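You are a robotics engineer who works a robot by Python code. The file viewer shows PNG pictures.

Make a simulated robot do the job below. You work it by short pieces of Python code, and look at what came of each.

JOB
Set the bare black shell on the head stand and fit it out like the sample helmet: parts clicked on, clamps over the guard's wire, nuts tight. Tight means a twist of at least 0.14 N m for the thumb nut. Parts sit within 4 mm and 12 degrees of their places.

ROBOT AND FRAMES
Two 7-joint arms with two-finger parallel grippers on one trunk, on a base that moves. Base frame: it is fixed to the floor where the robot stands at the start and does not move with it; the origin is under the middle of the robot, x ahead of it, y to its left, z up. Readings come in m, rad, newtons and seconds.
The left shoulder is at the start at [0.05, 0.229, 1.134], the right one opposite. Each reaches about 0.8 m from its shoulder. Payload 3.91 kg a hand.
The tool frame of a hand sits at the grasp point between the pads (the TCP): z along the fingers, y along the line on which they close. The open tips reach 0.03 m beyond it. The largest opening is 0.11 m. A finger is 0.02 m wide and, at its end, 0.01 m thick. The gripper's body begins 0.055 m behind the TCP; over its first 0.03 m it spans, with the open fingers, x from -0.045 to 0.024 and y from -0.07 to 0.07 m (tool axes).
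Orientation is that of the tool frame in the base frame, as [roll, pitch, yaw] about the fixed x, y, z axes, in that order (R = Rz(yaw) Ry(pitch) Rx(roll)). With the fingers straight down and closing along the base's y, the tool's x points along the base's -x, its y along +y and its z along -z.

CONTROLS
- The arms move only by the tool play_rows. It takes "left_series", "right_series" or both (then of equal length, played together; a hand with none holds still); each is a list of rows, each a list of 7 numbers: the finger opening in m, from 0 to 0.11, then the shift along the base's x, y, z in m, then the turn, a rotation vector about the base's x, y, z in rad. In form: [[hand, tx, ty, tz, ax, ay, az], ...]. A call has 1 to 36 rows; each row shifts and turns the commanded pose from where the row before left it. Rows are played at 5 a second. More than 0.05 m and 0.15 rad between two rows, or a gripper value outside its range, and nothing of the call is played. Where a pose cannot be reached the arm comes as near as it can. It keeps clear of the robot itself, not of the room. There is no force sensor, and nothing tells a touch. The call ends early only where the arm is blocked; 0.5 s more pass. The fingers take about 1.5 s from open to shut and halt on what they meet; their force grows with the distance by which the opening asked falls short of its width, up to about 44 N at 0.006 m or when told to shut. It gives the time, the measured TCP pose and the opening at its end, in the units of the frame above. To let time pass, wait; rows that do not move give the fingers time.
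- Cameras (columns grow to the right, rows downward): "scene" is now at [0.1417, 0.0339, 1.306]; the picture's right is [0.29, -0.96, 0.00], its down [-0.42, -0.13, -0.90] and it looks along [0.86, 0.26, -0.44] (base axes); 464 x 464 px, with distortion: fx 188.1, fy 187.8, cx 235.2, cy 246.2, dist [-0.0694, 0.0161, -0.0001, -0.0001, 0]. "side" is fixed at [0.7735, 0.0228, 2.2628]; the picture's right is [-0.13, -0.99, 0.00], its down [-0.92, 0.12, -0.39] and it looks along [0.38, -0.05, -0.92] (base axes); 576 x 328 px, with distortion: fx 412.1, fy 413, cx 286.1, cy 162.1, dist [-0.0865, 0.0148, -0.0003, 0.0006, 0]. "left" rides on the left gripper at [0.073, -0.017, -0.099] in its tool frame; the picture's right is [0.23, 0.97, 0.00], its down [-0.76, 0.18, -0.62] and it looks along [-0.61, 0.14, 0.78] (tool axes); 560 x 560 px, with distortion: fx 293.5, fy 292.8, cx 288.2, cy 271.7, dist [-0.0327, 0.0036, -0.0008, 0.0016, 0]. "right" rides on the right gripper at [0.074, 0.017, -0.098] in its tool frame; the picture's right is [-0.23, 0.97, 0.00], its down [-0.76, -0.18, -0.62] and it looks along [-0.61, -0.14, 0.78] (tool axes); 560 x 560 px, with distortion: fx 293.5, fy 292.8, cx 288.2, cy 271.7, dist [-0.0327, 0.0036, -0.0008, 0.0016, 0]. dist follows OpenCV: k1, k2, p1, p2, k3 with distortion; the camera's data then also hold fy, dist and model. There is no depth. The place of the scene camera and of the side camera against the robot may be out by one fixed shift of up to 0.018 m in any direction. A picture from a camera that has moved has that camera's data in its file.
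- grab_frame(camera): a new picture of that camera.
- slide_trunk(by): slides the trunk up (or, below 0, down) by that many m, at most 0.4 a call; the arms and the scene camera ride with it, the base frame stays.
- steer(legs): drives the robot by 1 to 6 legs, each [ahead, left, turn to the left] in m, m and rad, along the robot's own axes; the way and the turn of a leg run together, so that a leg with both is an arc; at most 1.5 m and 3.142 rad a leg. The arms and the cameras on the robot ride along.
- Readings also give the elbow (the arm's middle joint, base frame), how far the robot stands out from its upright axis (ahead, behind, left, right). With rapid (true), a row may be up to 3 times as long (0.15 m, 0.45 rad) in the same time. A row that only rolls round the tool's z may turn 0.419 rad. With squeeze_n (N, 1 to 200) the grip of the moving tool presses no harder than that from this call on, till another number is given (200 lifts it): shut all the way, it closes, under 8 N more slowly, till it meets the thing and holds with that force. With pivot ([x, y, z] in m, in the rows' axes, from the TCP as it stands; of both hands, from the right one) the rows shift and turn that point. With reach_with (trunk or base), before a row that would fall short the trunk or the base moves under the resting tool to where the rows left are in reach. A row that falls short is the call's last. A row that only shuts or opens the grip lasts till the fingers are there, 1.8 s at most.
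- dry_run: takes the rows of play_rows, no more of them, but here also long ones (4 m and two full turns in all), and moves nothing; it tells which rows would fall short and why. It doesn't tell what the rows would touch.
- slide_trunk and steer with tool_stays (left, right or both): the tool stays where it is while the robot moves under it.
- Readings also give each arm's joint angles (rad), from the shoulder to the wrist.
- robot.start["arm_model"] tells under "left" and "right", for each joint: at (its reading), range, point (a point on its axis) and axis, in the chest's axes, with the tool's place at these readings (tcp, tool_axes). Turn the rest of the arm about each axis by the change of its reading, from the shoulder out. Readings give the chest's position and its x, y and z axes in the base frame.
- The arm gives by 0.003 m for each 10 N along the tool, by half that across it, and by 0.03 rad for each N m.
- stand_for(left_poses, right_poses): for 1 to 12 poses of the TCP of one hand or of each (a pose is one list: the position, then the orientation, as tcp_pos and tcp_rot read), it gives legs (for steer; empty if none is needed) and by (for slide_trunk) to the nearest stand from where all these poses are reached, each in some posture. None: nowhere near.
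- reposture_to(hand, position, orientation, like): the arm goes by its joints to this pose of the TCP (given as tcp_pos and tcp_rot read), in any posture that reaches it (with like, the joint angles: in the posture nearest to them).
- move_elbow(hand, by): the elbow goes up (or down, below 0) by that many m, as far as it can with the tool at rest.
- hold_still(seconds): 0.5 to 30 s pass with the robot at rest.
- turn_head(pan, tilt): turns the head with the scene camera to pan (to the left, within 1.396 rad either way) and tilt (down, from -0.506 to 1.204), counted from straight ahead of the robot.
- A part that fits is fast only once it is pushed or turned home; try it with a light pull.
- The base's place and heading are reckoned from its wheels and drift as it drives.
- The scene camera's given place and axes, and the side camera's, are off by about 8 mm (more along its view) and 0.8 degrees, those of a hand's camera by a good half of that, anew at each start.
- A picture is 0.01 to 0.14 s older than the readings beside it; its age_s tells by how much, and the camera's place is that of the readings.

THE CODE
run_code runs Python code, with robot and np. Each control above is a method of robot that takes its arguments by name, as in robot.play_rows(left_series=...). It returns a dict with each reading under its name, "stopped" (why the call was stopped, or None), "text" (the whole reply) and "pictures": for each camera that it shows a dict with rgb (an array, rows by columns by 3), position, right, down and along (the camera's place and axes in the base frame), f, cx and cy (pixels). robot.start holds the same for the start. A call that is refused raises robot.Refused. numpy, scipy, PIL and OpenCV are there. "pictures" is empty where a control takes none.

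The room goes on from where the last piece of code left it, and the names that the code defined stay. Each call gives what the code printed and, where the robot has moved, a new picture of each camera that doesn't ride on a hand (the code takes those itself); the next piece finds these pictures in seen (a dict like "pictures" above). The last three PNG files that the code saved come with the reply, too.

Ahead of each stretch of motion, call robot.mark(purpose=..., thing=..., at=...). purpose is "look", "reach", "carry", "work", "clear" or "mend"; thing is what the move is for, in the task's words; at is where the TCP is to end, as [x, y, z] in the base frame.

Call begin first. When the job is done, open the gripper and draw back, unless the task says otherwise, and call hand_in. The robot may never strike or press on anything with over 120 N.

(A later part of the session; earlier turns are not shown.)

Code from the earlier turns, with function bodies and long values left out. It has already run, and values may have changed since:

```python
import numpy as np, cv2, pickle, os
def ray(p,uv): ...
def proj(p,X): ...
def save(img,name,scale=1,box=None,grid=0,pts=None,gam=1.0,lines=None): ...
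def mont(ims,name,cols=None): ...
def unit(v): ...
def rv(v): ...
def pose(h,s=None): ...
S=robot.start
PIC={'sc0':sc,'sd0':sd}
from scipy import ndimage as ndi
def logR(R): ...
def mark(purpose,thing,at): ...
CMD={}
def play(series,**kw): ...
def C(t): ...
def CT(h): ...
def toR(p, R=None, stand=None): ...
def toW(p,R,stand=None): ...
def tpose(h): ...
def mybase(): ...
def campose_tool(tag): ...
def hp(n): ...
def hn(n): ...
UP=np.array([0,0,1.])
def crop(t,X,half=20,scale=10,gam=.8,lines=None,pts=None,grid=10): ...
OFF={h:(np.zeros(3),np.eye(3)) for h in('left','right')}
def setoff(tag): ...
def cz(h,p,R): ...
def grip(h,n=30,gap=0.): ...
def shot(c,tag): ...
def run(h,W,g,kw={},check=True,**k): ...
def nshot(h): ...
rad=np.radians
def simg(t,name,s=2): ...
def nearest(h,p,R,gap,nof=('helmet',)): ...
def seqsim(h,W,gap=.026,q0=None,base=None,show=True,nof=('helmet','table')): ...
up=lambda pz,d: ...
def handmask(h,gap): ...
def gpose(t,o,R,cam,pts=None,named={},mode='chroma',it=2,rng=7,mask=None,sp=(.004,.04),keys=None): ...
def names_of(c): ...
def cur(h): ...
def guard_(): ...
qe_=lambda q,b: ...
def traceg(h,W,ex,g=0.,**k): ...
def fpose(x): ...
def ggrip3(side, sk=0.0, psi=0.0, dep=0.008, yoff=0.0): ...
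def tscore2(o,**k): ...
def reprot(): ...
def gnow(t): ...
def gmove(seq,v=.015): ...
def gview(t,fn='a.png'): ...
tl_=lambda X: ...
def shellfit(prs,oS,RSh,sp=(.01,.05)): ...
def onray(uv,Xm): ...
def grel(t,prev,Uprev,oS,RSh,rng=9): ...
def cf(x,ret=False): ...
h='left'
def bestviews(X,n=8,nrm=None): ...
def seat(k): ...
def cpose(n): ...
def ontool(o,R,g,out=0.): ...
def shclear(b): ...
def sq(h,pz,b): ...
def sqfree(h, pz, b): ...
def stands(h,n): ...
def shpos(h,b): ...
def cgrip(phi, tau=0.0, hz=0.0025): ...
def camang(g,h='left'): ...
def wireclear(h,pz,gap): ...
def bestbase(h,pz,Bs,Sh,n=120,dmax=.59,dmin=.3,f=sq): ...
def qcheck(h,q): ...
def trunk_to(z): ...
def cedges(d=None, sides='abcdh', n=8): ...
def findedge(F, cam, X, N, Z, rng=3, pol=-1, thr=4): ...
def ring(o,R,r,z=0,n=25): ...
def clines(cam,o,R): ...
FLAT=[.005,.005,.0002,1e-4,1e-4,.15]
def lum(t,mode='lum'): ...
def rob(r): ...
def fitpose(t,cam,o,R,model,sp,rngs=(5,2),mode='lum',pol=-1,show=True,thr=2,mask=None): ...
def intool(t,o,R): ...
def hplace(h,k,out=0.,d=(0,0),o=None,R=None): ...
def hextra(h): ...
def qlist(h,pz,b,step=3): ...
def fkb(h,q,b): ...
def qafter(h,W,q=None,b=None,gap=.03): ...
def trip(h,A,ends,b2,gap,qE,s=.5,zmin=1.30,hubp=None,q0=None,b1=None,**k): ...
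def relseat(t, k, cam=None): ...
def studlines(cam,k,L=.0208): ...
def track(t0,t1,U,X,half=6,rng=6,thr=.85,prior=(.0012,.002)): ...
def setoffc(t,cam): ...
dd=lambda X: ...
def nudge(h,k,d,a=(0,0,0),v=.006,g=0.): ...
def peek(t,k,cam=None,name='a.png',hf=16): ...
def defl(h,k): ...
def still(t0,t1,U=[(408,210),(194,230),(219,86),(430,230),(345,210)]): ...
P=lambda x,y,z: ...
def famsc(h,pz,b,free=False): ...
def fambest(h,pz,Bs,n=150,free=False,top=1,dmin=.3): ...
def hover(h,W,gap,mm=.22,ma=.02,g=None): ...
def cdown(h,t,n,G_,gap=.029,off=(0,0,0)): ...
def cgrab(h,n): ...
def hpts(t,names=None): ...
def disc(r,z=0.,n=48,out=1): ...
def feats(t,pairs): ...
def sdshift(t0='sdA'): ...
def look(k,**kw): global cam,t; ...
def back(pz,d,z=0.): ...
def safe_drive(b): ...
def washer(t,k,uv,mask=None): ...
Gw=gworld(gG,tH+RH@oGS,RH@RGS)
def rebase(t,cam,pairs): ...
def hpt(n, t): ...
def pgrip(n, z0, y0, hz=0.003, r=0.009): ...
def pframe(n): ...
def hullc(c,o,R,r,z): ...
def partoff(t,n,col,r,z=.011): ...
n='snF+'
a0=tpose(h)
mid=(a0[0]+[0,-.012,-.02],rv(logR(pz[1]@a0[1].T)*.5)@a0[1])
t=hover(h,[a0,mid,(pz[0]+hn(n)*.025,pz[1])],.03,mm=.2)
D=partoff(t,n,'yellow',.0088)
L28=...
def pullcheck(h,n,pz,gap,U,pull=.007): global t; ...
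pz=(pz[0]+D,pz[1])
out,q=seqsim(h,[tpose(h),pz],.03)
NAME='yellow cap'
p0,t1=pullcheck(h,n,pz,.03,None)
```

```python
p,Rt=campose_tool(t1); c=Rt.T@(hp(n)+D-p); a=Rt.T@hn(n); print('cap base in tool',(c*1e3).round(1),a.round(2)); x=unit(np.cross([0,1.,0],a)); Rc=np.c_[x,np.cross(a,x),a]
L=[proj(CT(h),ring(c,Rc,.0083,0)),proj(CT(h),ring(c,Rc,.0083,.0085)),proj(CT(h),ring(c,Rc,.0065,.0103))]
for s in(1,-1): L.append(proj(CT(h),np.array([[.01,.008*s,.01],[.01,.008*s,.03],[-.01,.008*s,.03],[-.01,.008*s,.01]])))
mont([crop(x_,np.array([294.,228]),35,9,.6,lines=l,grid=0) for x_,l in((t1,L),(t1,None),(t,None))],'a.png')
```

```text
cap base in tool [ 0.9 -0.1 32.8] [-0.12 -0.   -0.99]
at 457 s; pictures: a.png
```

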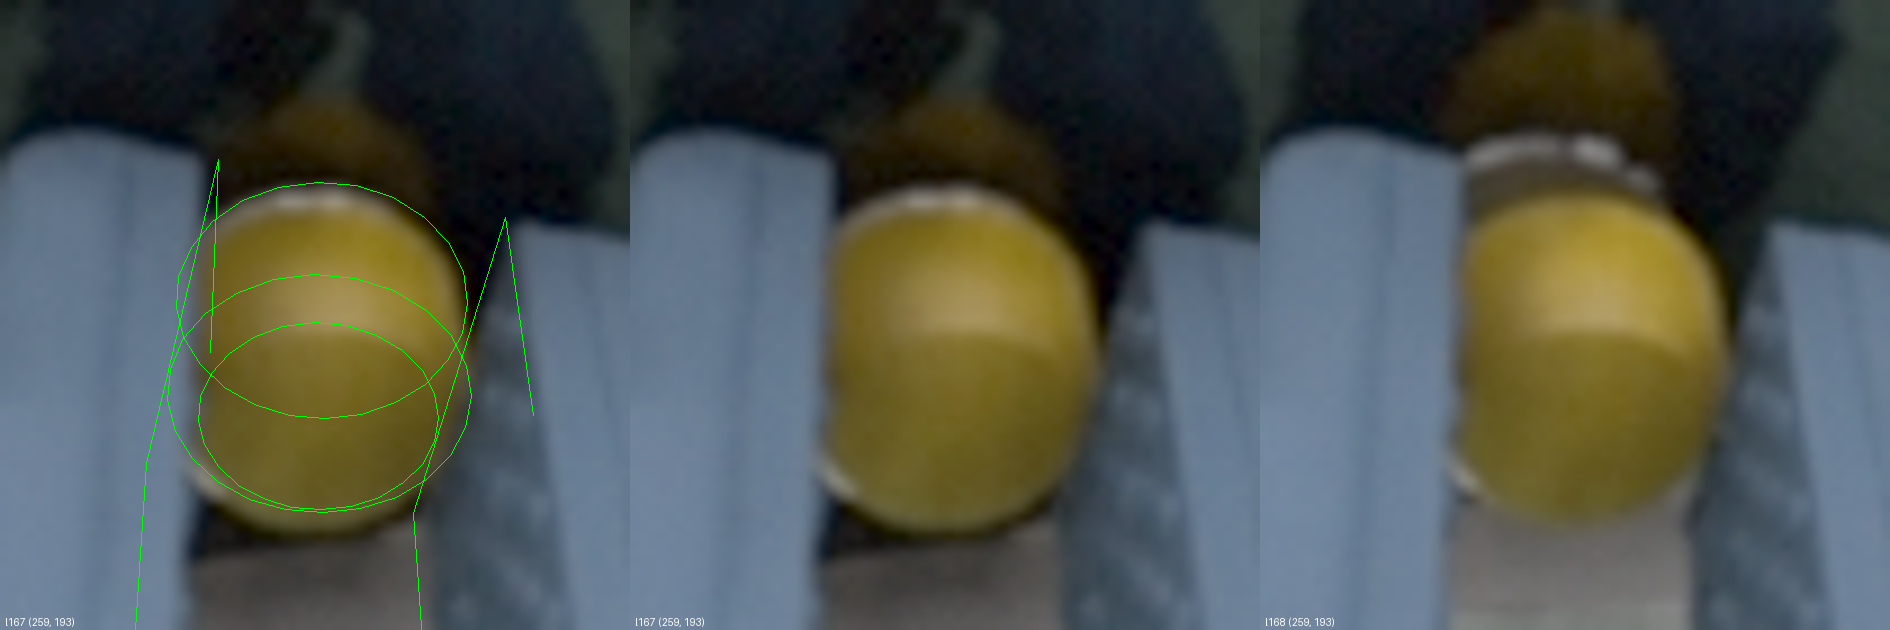

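```python
a=hn(n); A_=lambda z:(p0[0]+a*z*1e-3,p0[1])
def dfl(a): d=(toW(*pose(h))[0]-tpose(h)[0]+OFF[h][0]); print('deflection along %.1f across %.1f'%(d@a*1e3,np.linalg.norm(d-a*(d@a))*1e3)); return d@a*1e3
mark('mend',NAME,toR(p0[0]))
run(h,[tpose(h),A_(10)],0.,kw=dict(squeeze_n=200),v=.005); tc=nshot(h)
run(h,[tpose(h),A_(-12)],0.,v=.005); dfl(a); t=nshot(h); sdshift()
UF=[(272,168),(331,109),(220,152)]; still(t1,t,UF)
mont([save(PIC[x],None,2,box=(150,60,450,330),gam=.7) for x in(t1,tc,t)],'a.png')
```

```text
left at [0.9219 0.1979 0.978 ] meas-cmd mm [ 1.4  1.5 -0. ] deg [ 0.09 -0.17  0.18] gap 0.0158 q [ 2.14  1.55  2.23  1.98  1.15 -1.4   0.48] elb [ 0.95 -0.08  1.25] cz 1.2631
left at [0.9251 0.2094 0.9789] meas-cmd mm [-2.8 -7.6 -1.7] deg [-0.24 -0.04  0.41] gap 0.0157 q [ 2.13  1.56  2.21  1.96  1.13 -1.35  0.48] elb [ 0.95 -0.08  1.25] cz 1.2606
deflection along 10.4 across 1.0
shell in side view mm [[0.4, 0.7], [0.2, 0.4], [0.4, 1.1]]
features vs seated px [[-0.4, 0.4], [-0.7, 0.5], [0.3, 0.6]]
at 459 s; pictures: scene, side, a.png
```

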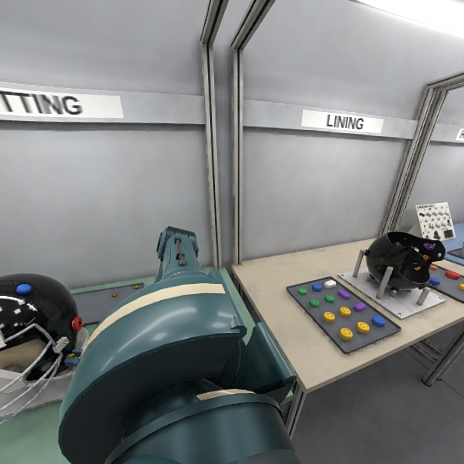

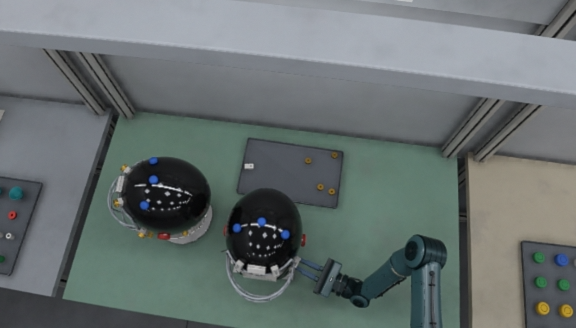

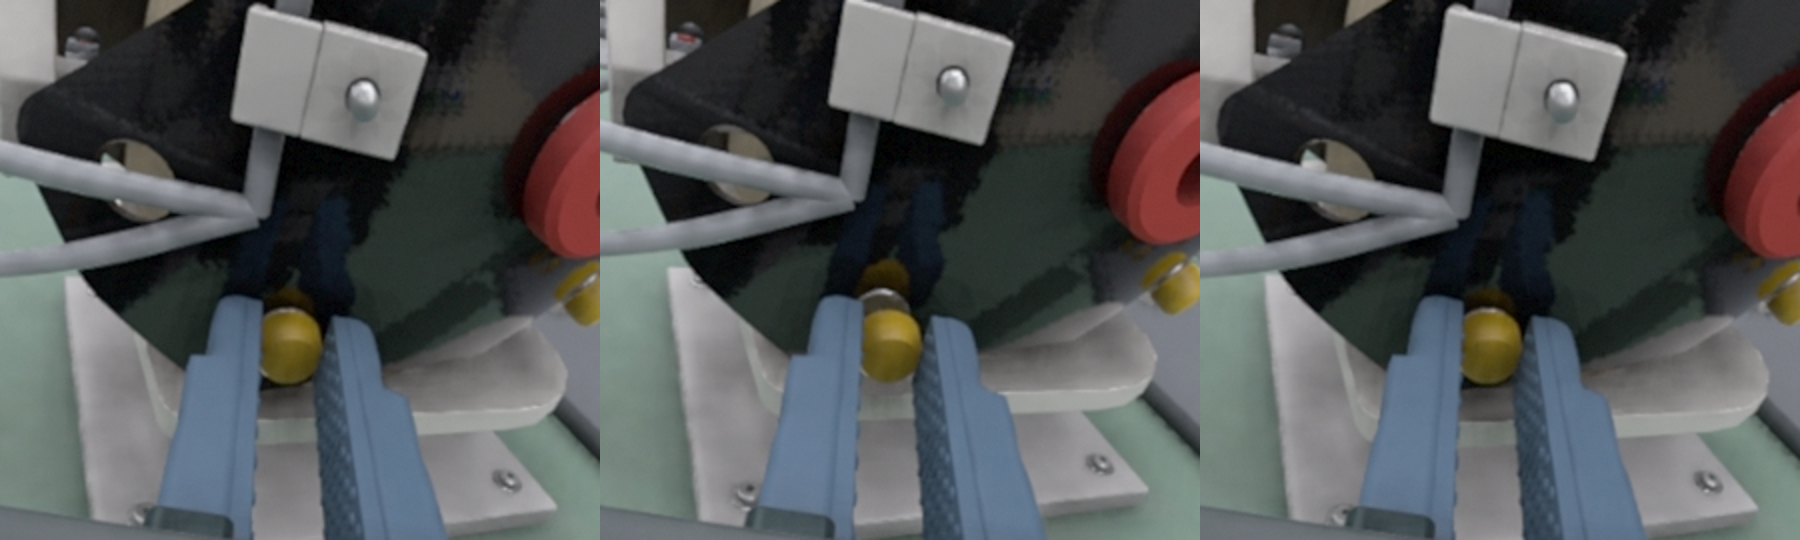

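```python
mark('work',NAME,toR(p0[0]))
run(h,[tpose(h),A_(-17)],0.,v=.005); dfl(a); tp=nshot(h); still(t1,tp,UF)
run(h,[tpose(h),A_(4.)],0.,v=.007); dfl(a); t=nshot(h); sdshift(); still(t1,t,UF); still(tp,t,UF)
mont([crop(x_,np.array([294.,215]),50,6,.6,grid=0) for x_ in(t1,tp,t)],'a.png')
```

```text
left at [0.9254 0.2094 0.9791] meas-cmd mm [ -4.2 -12.2  -2.1] deg [-0.53  0.01  0.64] gap 0.0157 q [ 2.12  1.55  2.2   1.96  1.13 -1.33  0.48] elb [ 0.95 -0.08  1.25] cz 1.2613
deflection along 15.2 across 1.1
features vs seated px [[-0.2, 0.5], [-0.4, 0.7], [0.0, 0.5]]
left at [0.9231 0.2063 0.979 ] meas-cmd mm [0.5 4.3 0.3] deg [ 0.16 -0.05  0.18] gap 0.0157 q [ 2.14  1.56  2.21  1.97  1.14 -1.38  0.49] elb [ 0.95 -0.08  1.25] cz 1.2618
deflection along -2.2 across 0.2
shell in side view mm [[0.4, -2.2], [0.2, -2.1], [1.2, -1.9]]
features vs seated px [[0.0, -0.1], [-0.3, -0.0], [1.6, -0.2]]
features vs seated px [[0.2, -0.6], [0.1, -0.7], [1.0, -0.8]]
at 461 s; pictures: scene, side, a.png
```

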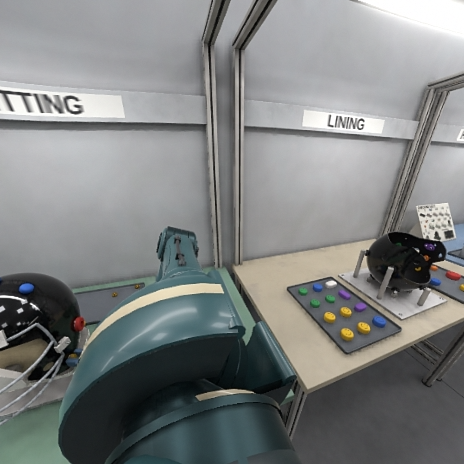

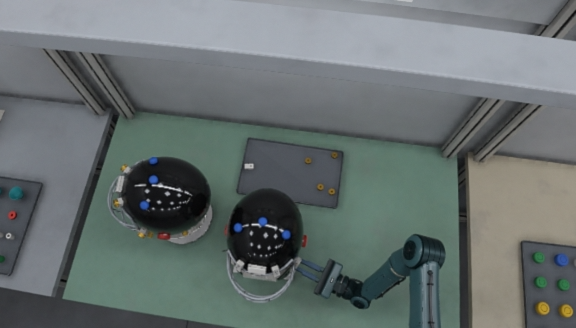

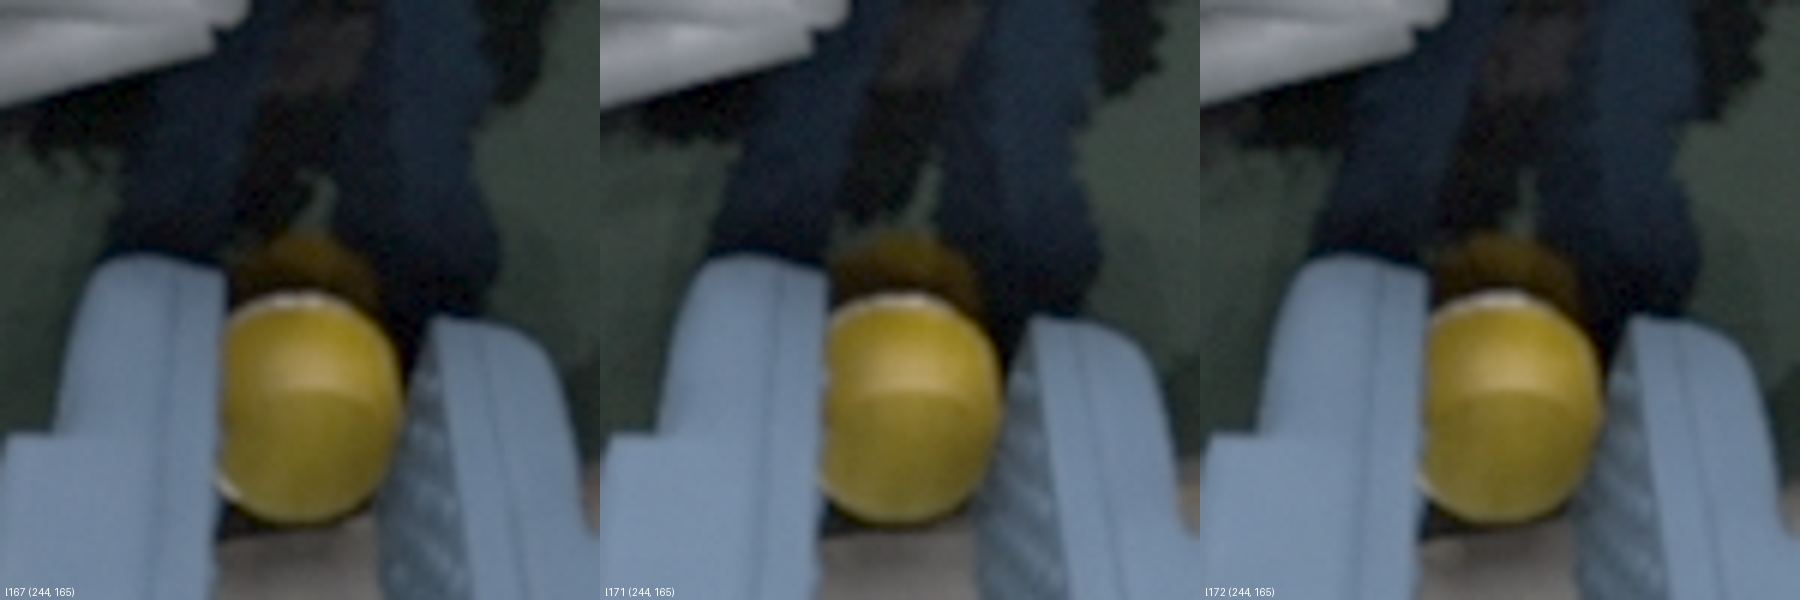

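```python
mark('clear',NAME,toR(A_(25)[0]))
d=toR(A_(2)[0])-CMD[h][0]; play({h:[[0.,*d,0,0,0],[.028,0,0,0,0,0,0]]})
n='ear+'; NAME='red ear ring'; pz=pgrip(n,-hn(n)+[0,0,-.06],[1,0,0],hz=.0025); pz=(pz[0]+np.array([.002,-.003,0]),pz[1])
W=[tpose(h),A_(24),(pz[0]+hn(n)*.028,pz[1])]; out,q=seqsim(h,W,.04,nof=('table',))
mark('reach',NAME,toR(pz[0]))
run(h,W,[.028,.05]); t=nshot(h); print(t); D=partoff(t,n,'red',.0185); simg(t,'a.png')
```

```text
1 m 0.32 arm 0.053 self 9.33 err 1.5 [ 2.17  1.54  2.25  2.    1.17 -1.44  0.49] {'helmet': (11.6, [10, -20, 30])}
2 m 0.33 arm 0.062 self 9.17 err 1.5 [ 2.18  1.3   2.13  1.7   1.76 -1.23 -0.1 ] {'helmet': (16.6, [-10, -20, 30])}
left at [0.9957 0.1668 1.0283] meas-cmd mm [1.3 1.9 1. ] deg [-0.38 -0.19  0.25] gap 0.05 q [ 2.22  1.32  2.09  1.69  1.75 -1.23 -0.11] elb [ 0.94 -0.13  1.29] cz 1.2648
l173
ear+ px [0.4 0.7] area ratio 1.07 mm [ 0.3 -0.2 -0.3]
at 463 s; pictures: scene, side, b.png, a.png
```

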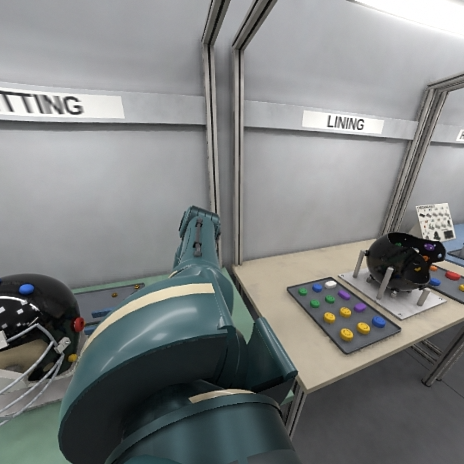

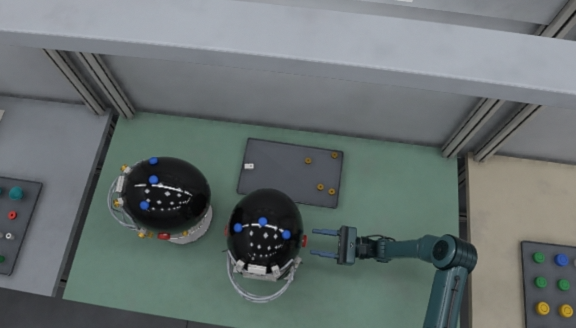

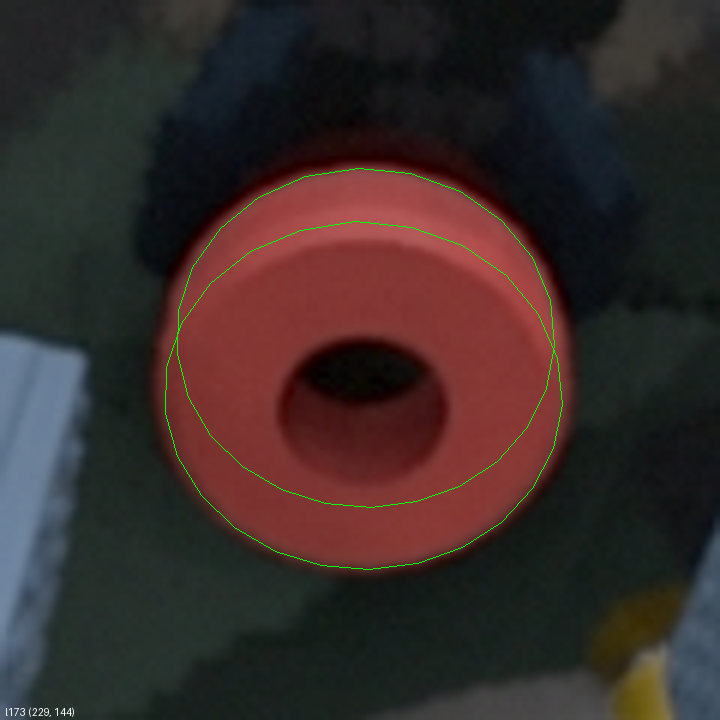

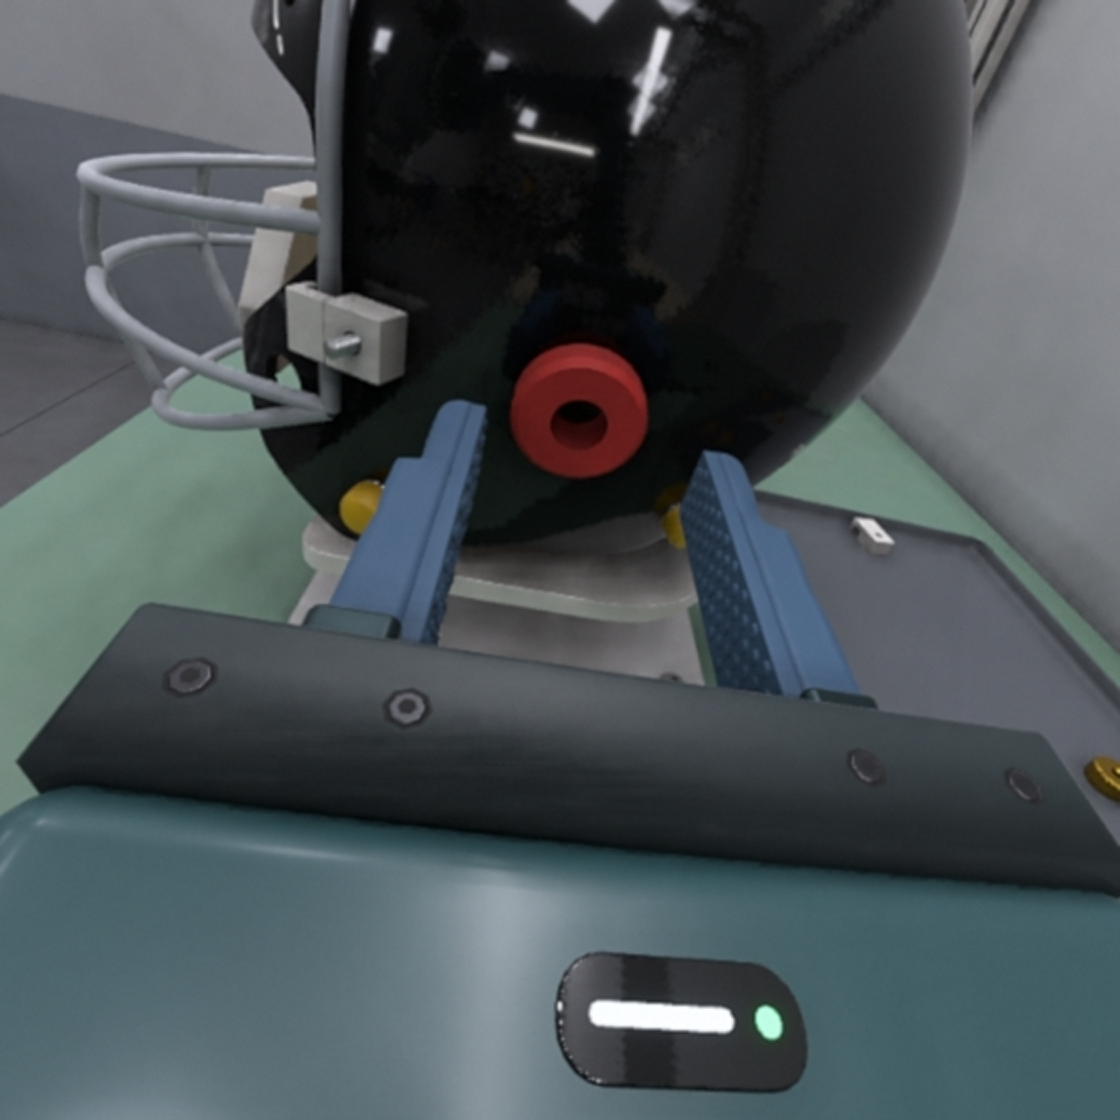

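```python
L28+='''
def presspull(h,n,pz,gap,U,press=17,pull=2.5):
    global t,p0,a,t1
    a=hn(n); shot('side','sdA'); run(h,[tpose(h),cz(h,pz[0]+a*.014,pz[1]),cz(h,*pz)],gap,v=.012)
    grip(h,200); print('gap',S[h+'_finger_gap']); t1=nshot(h); p0=tpose(h); mark('work',NAME,toR(p0[0]))
    run(h,[p0,A_(-press)],0.,v=.005); dfl(a); tp=nshot(h); sdshift(); still(t1,tp,U)
    run(h,[tpose(h),A_(pull)],0.,v=.007); dfl(a); t=nshot(h); sdshift(); still(t1,t,U)
    mont([save(PIC[x],None,2,box=(120,80,420,330),gam=.7) for x in(t1,tp,t)],'a.png')
'''
exec(L28); open('lib28.py','w').write(L28)
setoff(t); pz=pgrip(n,-hn(n)+[0,0,-.06],[1,0,0],hz=.0025); pz=(pz[0]+D+hn(n)*.001,pz[1])
U=[tuple(proj(CT(h),pz[1].T@(X-pz[0]))) for X in(hp('bSt+'),Gw['side+'][-1],hp('ear+')+hn(n)*.011)]; print(np.round(U))
presspull(h,n,pz,.05,U)
```

```text
offset cmd-true mm [-1.1 -3.  -1.3] deg [ 0.37  0.23 -0.19]
[[153. 197.]
 [153. 227.]
 [294. 238.]]
left at [0.9907 0.1921 1.0314] meas-cmd mm [-0.9  0.5  2.4] deg [-0.06 -0.12 -0.24] gap 0.05 q [ 2.2   1.35  2.06  1.7   1.71 -1.18 -0.08] elb [ 0.95 -0.13  1.29] cz 1.2648
gap 0.0354
left at [0.9927 0.1963 1.031 ] meas-cmd mm [  1.1 -12.1  -0.1] deg [-0.63 -0.05  0.45] gap 0.0357 q [ 2.19  1.35  2.04  1.69  1.72 -1.15 -0.1 ] elb [ 0.95 -0.13  1.29] cz 1.2634
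deflection along 15.1 across 0.5
shell in side view mm [[-3.0, 3.2], [-3.0, 3.4], [-4.4, 3.0]]
features vs seated px [[-1.2, 1.6], [-1.6, 1.2], [0.5, 0.1]]
left at [0.9916 0.1931 1.0301] meas-cmd mm [-0.   4.1  1.4] deg [ 0.23 -0.03 -0.12] gap 0.0357 q [ 2.19  1.35  2.06  1.69  1.71 -1.18 -0.08] elb [ 0.95 -0.13  1.29] cz 1.2638
deflection along -1.1 across 1.1
shell in side view mm [[-2.2, 1.3], [-2.1, 1.4], [-2.7, 1.0]]
features vs seated px [[-1.1, 1.5], [-1.7, 1.8], [0.0, 0.7]]
at 467 s; pictures: scene, side, a.png
```

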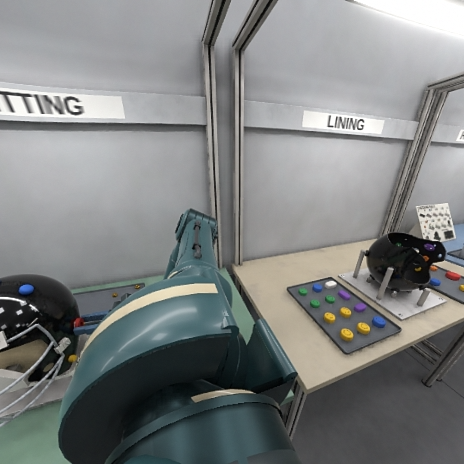

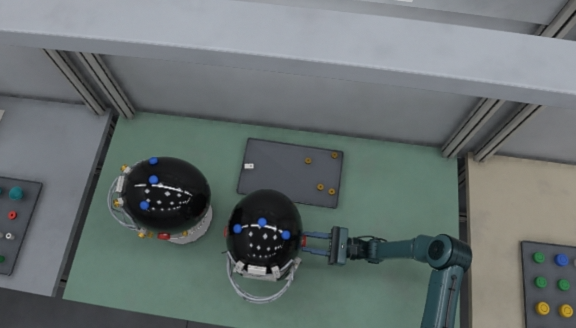

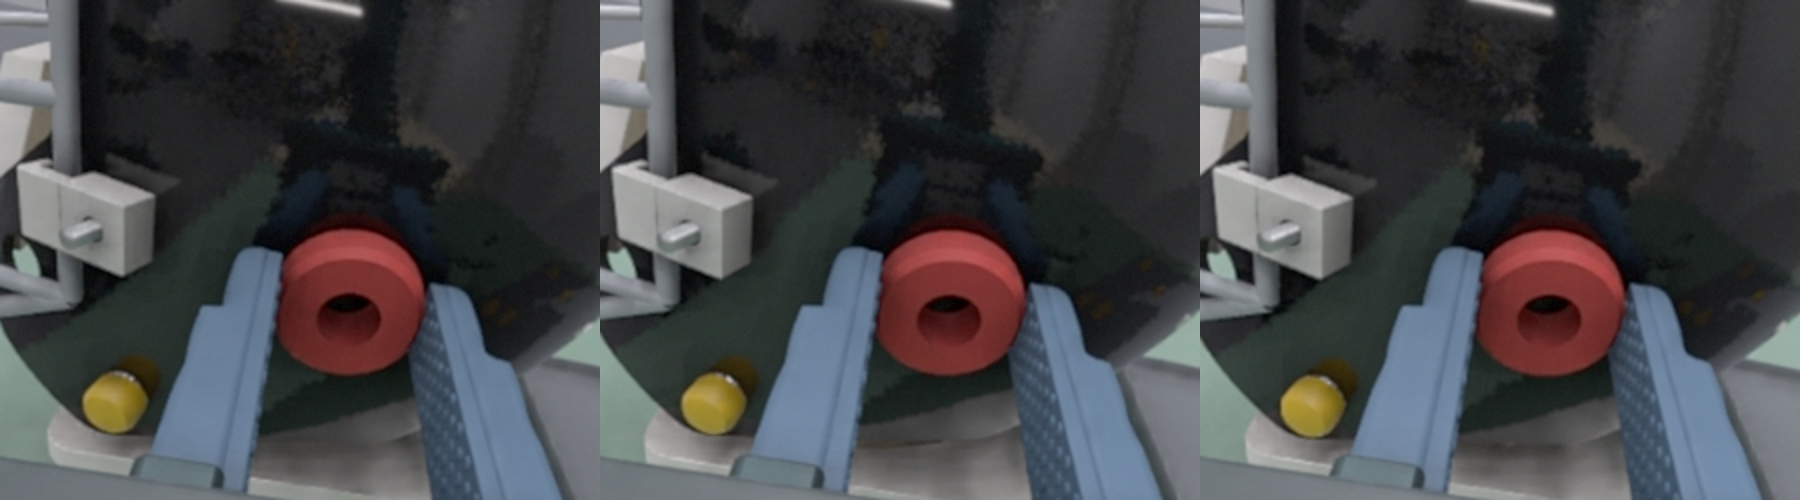

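```python
pA=p0; aA=a
n2='snB+'; pz=pgrip(n2,[-.376,.827,.12],[.91,.41,0],hz=.001); pz=(pz[0]+np.array([-.001,-.001,0]),pz[1]); print('tilt',np.degrees(np.arccos(-pz[1][:,2]@hn(n2))))
W=[tpose(h),A_(22),(pz[0]-pz[1][:,2]*.03+UP*.012,pz[1]),(pz[0]-pz[1][:,2]*.022,pz[1])]; out,q=seqsim(h,W+[pz],.036,nof=('table',))
assert min(o[0] for o in out)>.2 and min(o[1] for o in out)>.025
mark('clear',NAME,toR(A_(22)[0]))
d=toR(A_(1)[0])-CMD[h][0]; play({h:[[0.,*d,0,0,0],[.048,0,0,0,0,0,0]]})
n=n2; NAME='yellow cap'; mark('reach',NAME,toR(pz[0]))
run(h,[tpose(h)]+W[1:],[.048,.03,.03]); qcheck(h,q); t=nshot(h); print(t); D=partoff(t,n,'yellow',.0085,.010); simg(t,'a.png')
```

```text
tilt 17.2299890570293
1 m 0.45 arm 0.089 self 9.20 err 1.5 [ 2.22  1.33  2.11  1.7   1.73 -1.25 -0.08] {'helmet': (8.4, [10, -18, 30])}
2 m 0.22 arm 0.045 self 9.00 err 1.2 [ 2.41  1.82  2.24  0.71  1.76 -1.79 -0.69] {'helmet': (14.2, [10, -28, 30])}
3 m 0.22 arm 0.033 self 8.87 err 1.5 [ 2.45  1.87  2.23  0.64  1.71 -1.79 -0.71] {'table': (33.2, [0, 0, -190]), 'helmet': (18.7, [-10, 18, 30])}
4 m 0.25 arm 0.035 self 8.89 err 1.5 [ 2.36  1.86  2.23  0.7   1.77 -1.73 -0.68] {'table': (34.7, [0, 0, -190]), 'helmet': (2.8, [10, 18, 30])}
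left at [1.0632 0.2014 0.9813] meas-cmd mm [ 1.3  0.7 -0.8] deg [ 0.04 -0.02  0.28] gap 0.0296 q [ 2.52  1.88  2.11  0.59  1.75 -1.78 -0.74] elb [ 0.93 -0.02  1.17] cz 1.2643
q diff [ 0.16  0.03 -0.12 -0.11 -0.02 -0.05 -0.06] margin 0.23
l177
snB+ px [-0.7 -2. ] area ratio 0.86 mm [-0.7  0.1  0.9]
at 470 s; pictures: scene, side, b.png, a.png
```

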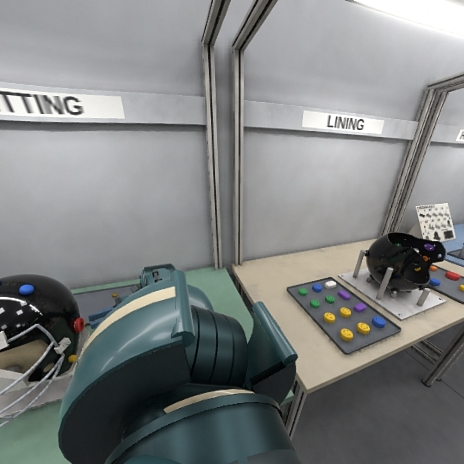

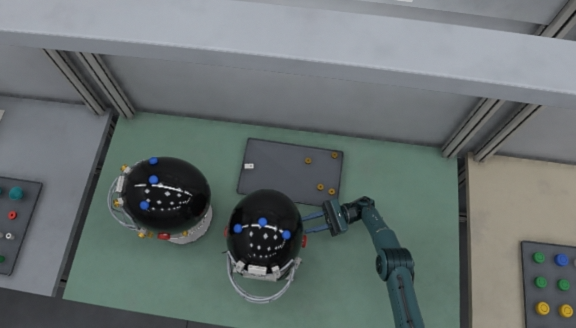

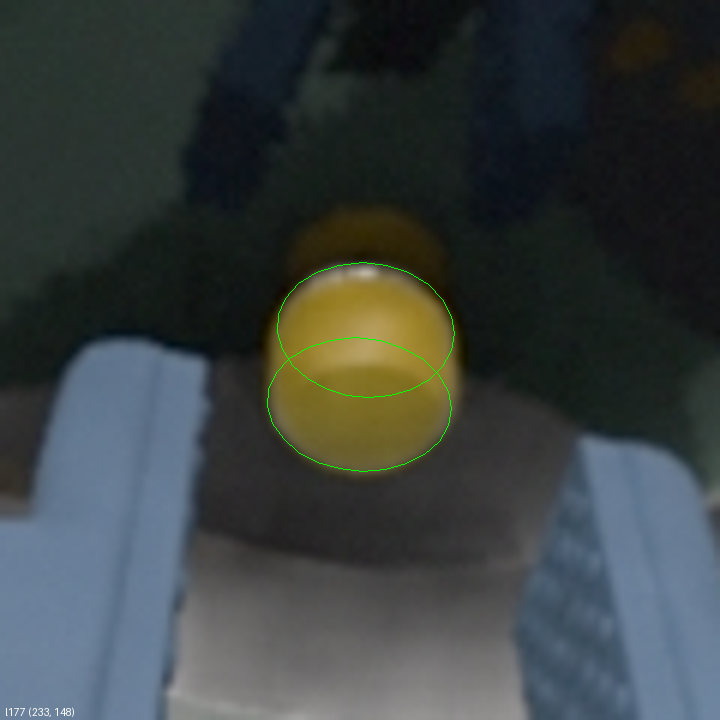

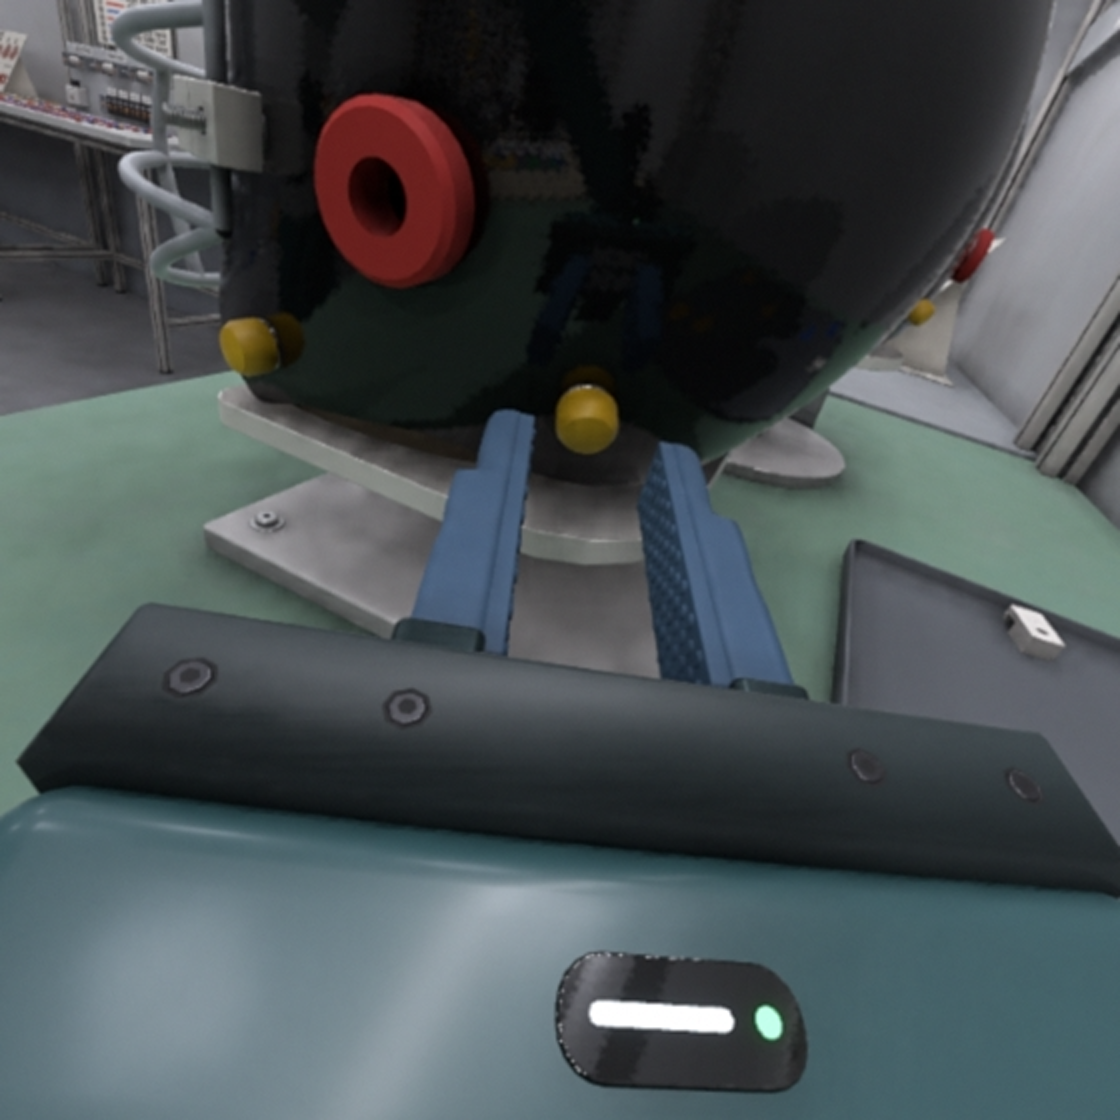

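```python
setoff(t); pz=pgrip(n,[-.376,.827,.12],[.91,.41,0],hz=.0015); pz=(pz[0]+D+hn(n)*.0005,pz[1]); a=hn(n)
p0,t1=pullcheck(h,n,pz,.03,None,pull=.0033); dfl(a)
U=[tuple(proj(CT(h),pz[1].T@(X-pz[0]))) for X in(hp('ear+')+hn('ear+')*.011,hp('snFt+'))]+[(294,228)]; print(np.round(U)); still(t1,t,U)
mont([crop(x_,np.array([294.,225]),50,6,.6,grid=0) for x_ in(t1,t)],'b.png')
```

```text
offset cmd-true mm [-1.3 -0.8  0.4] deg [ 0.   -0.   -0.29]
left at [1.0519 0.2199 0.9867] meas-cmd mm [-0.4 -0.1  0.8] deg [ 0.1  -0.04 -0.12] gap 0.0296 q [ 2.42  1.84  2.11  0.72  1.83 -1.69 -0.68] elb [ 0.94 -0.02  1.18] cz 1.2642
gap 0.0159
left at [1.0528 0.2204 0.9872] meas-cmd mm [-0.7  3.1  2.6] deg [ 0.4  -0.17 -0.14] gap 0.0159 q [ 2.43  1.84  2.11  0.71  1.82 -1.7  -0.68] elb [ 0.94 -0.02  1.18] cz 1.2643
hand moved along the axis mm -0.3
shell in side view mm [[0.2, -0.2], [0.0, -0.2], [0.8, 0.1]]
deflection along -3.9 across 1.8
[[177. 114.]
 [112. 190.]
 [294. 228.]]
features vs seated px [[1.0, 0.2], [-0.8, -1.1], [-0.0, -0.1]]
at 472 s; pictures: scene, side, a.png, b.png
```

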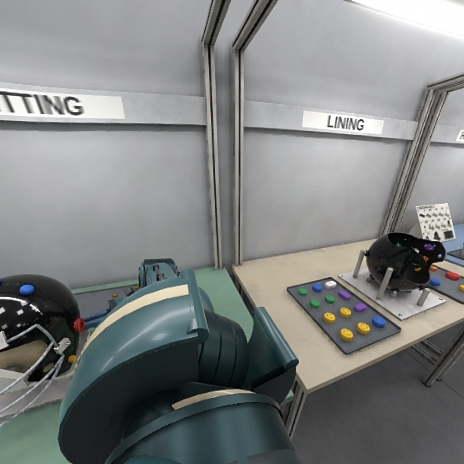

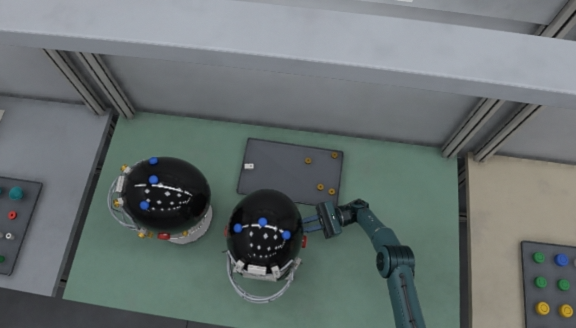

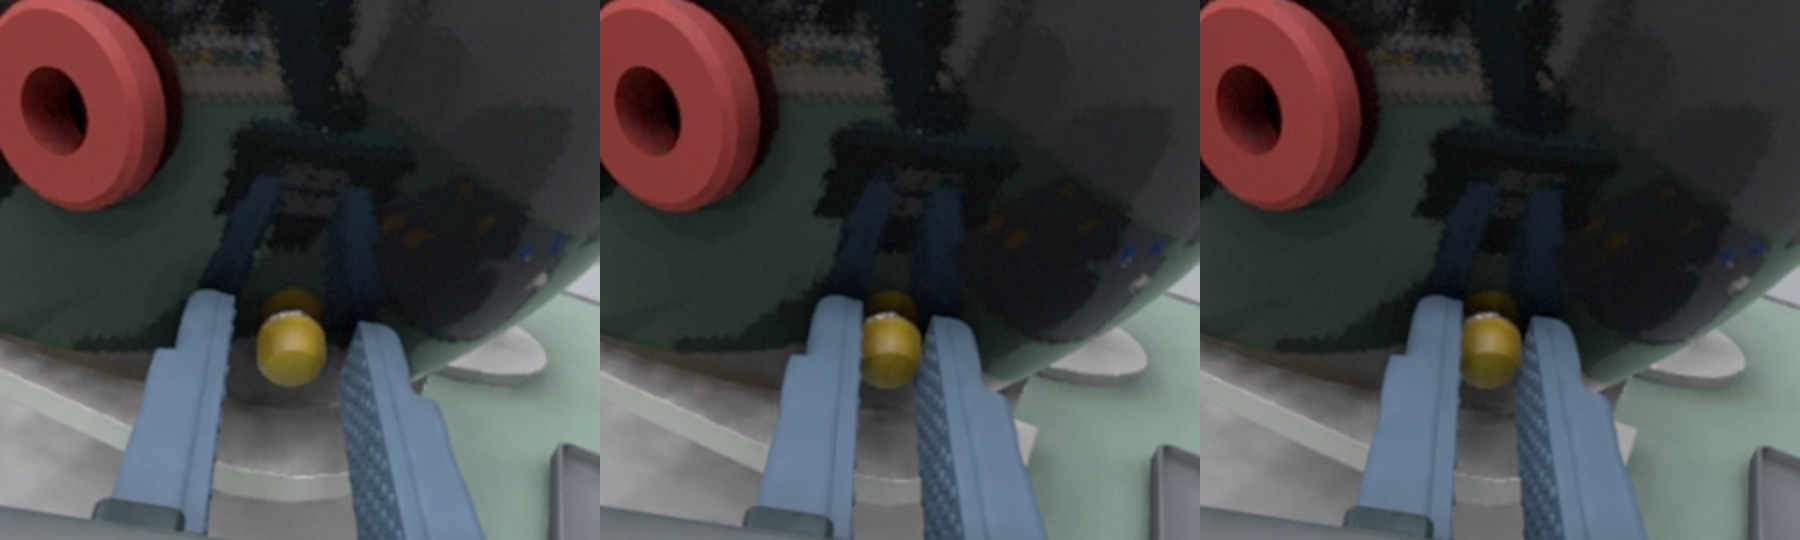

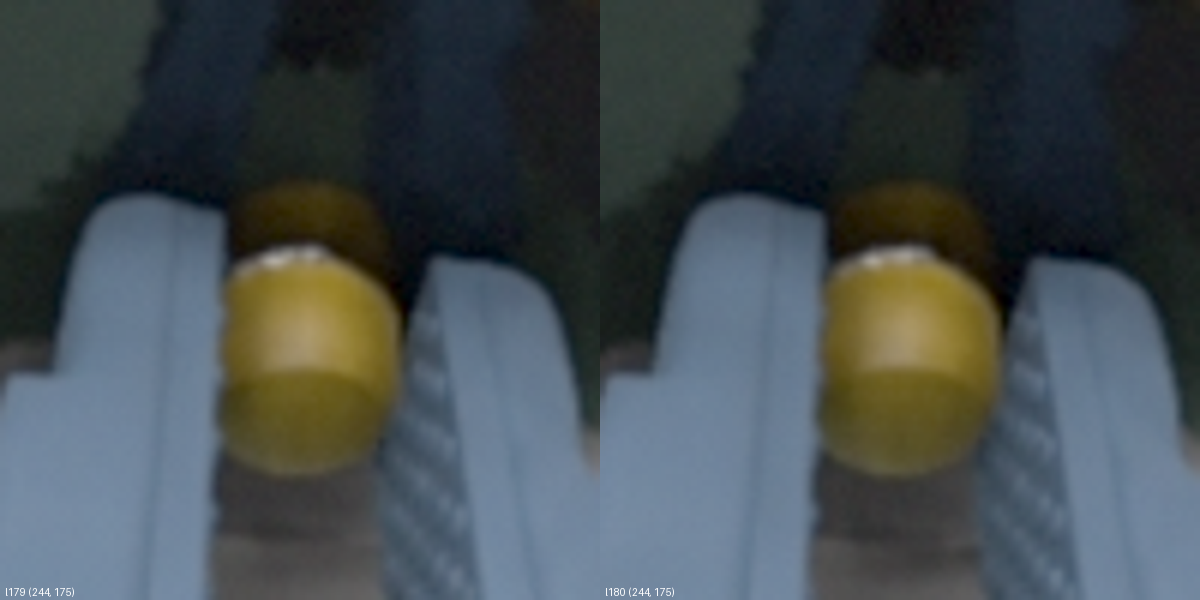

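```python
mark('clear',NAME,toR(p0[0]-p0[1][:,2]*.025))
d=toR(p0[0])-CMD[h][0]; play({h:[[0.,*d,0,0,0],[.028,0,0,0,0,0,0]]})
run(h,[tpose(h),back(p0,.022,.004)],.028,v=.012); OFF[h]=(np.zeros(3),np.eye(3))
t=nshot(h); mont([crop(t,np.array([294.,215]),60,5,.6,grid=0)],'b.png')
o,R,U=fitpose('l155',C('l155'),*cpose('C1'),cedges(sides='abcd'),FLAT)
G1=cgrip(0,rad(-22)); pk=ontool(*cpose('C1'),G1); print(nearest(h,*hplace(h,'bS-',0) ,.03) if 0 else '', [nearest(h,*ontool(*seat('bS-'),G1,x),.03) for x in(0,.04,.07)])
ends=[up(pk,.12),up(pk,.04),pk]; A=[tpose(h)]
for b in[(.52,.57,-1.53,1.27),(.52,.5,-1.45,1.27),(.52,.65,-1.53,1.27)]: qlist(h,pk,b,2)
```

```text
left at [1.0628 0.2009 0.9861] meas-cmd mm [ 1.7  0.8 -1. ] deg [-0.16  0.01 -0.11] gap 0.028 q [ 2.48  1.84  2.11  0.67  1.79 -1.75 -0.7 ] elb [ 0.94 -0.03  1.18] cz 1.2642
l155 n 48/48 res 0.07 d mm [-0.77  1.24 -0.16] deg [ 0.   0.  -0.3] sd [0.06 0.11 0.18 0.01 0.01 0.2 ]
 [{'sample': (29.5, [81, -17, -108])}, {'sample': (37.7, [81, -17, -108])}, {}]
(0.52, 0.57, -1.53, 1.27) d 0.54
   0 2 0.31 [ 2.31  1.27  2.18  1.12 -2.19 -0.78  1.14] [1.05 0.48 1.31]
   0 4 0.31 [ 1.98  1.18  2.26  1.12 -1.91 -0.91  1.05] [1.05 0.44 1.3 ]
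   0 6 0.30 [ 1.73  1.09  2.26  1.12 -1.67 -1.05  1.02] [1.04 0.41 1.28]
   1 2 0.31 [ 2.31  1.27  2.18  1.12  0.95  0.78 -2.  ] [1.05 0.48 1.31]
   1 4 0.31 [ 1.98  1.18  2.26  1.12  1.23  0.91 -2.09] [1.05 0.44 1.3 ]
   1 6 0.30 [ 1.73  1.09  2.26  1.12  1.47  1.05 -2.12] [1.04 0.41 1.28]
(0.52, 0.5, -1.45, 1.27) d 0.54
   0 2 0.44 [ 2.36  1.28  2.12  1.14 -2.21 -0.81  1.05] [1.06 0.46 1.32]
   0 4 0.34 [ 2.02  1.2   2.23  1.14 -1.93 -0.94  0.97] [1.06 0.42 1.3 ]
   1 2 0.44 [ 2.36  1.28  2.12  1.14  0.93  0.81 -2.09] [1.06 0.46 1.32]
   1 4 0.34 [ 2.02  1.2   2.23  1.14  1.21  0.94 -2.18] [1.06 0.42 1.3 ]
(0.52, 0.65, -1.53, 1.27) d 0.55
at 474 s; pictures: scene, side, b.png
```

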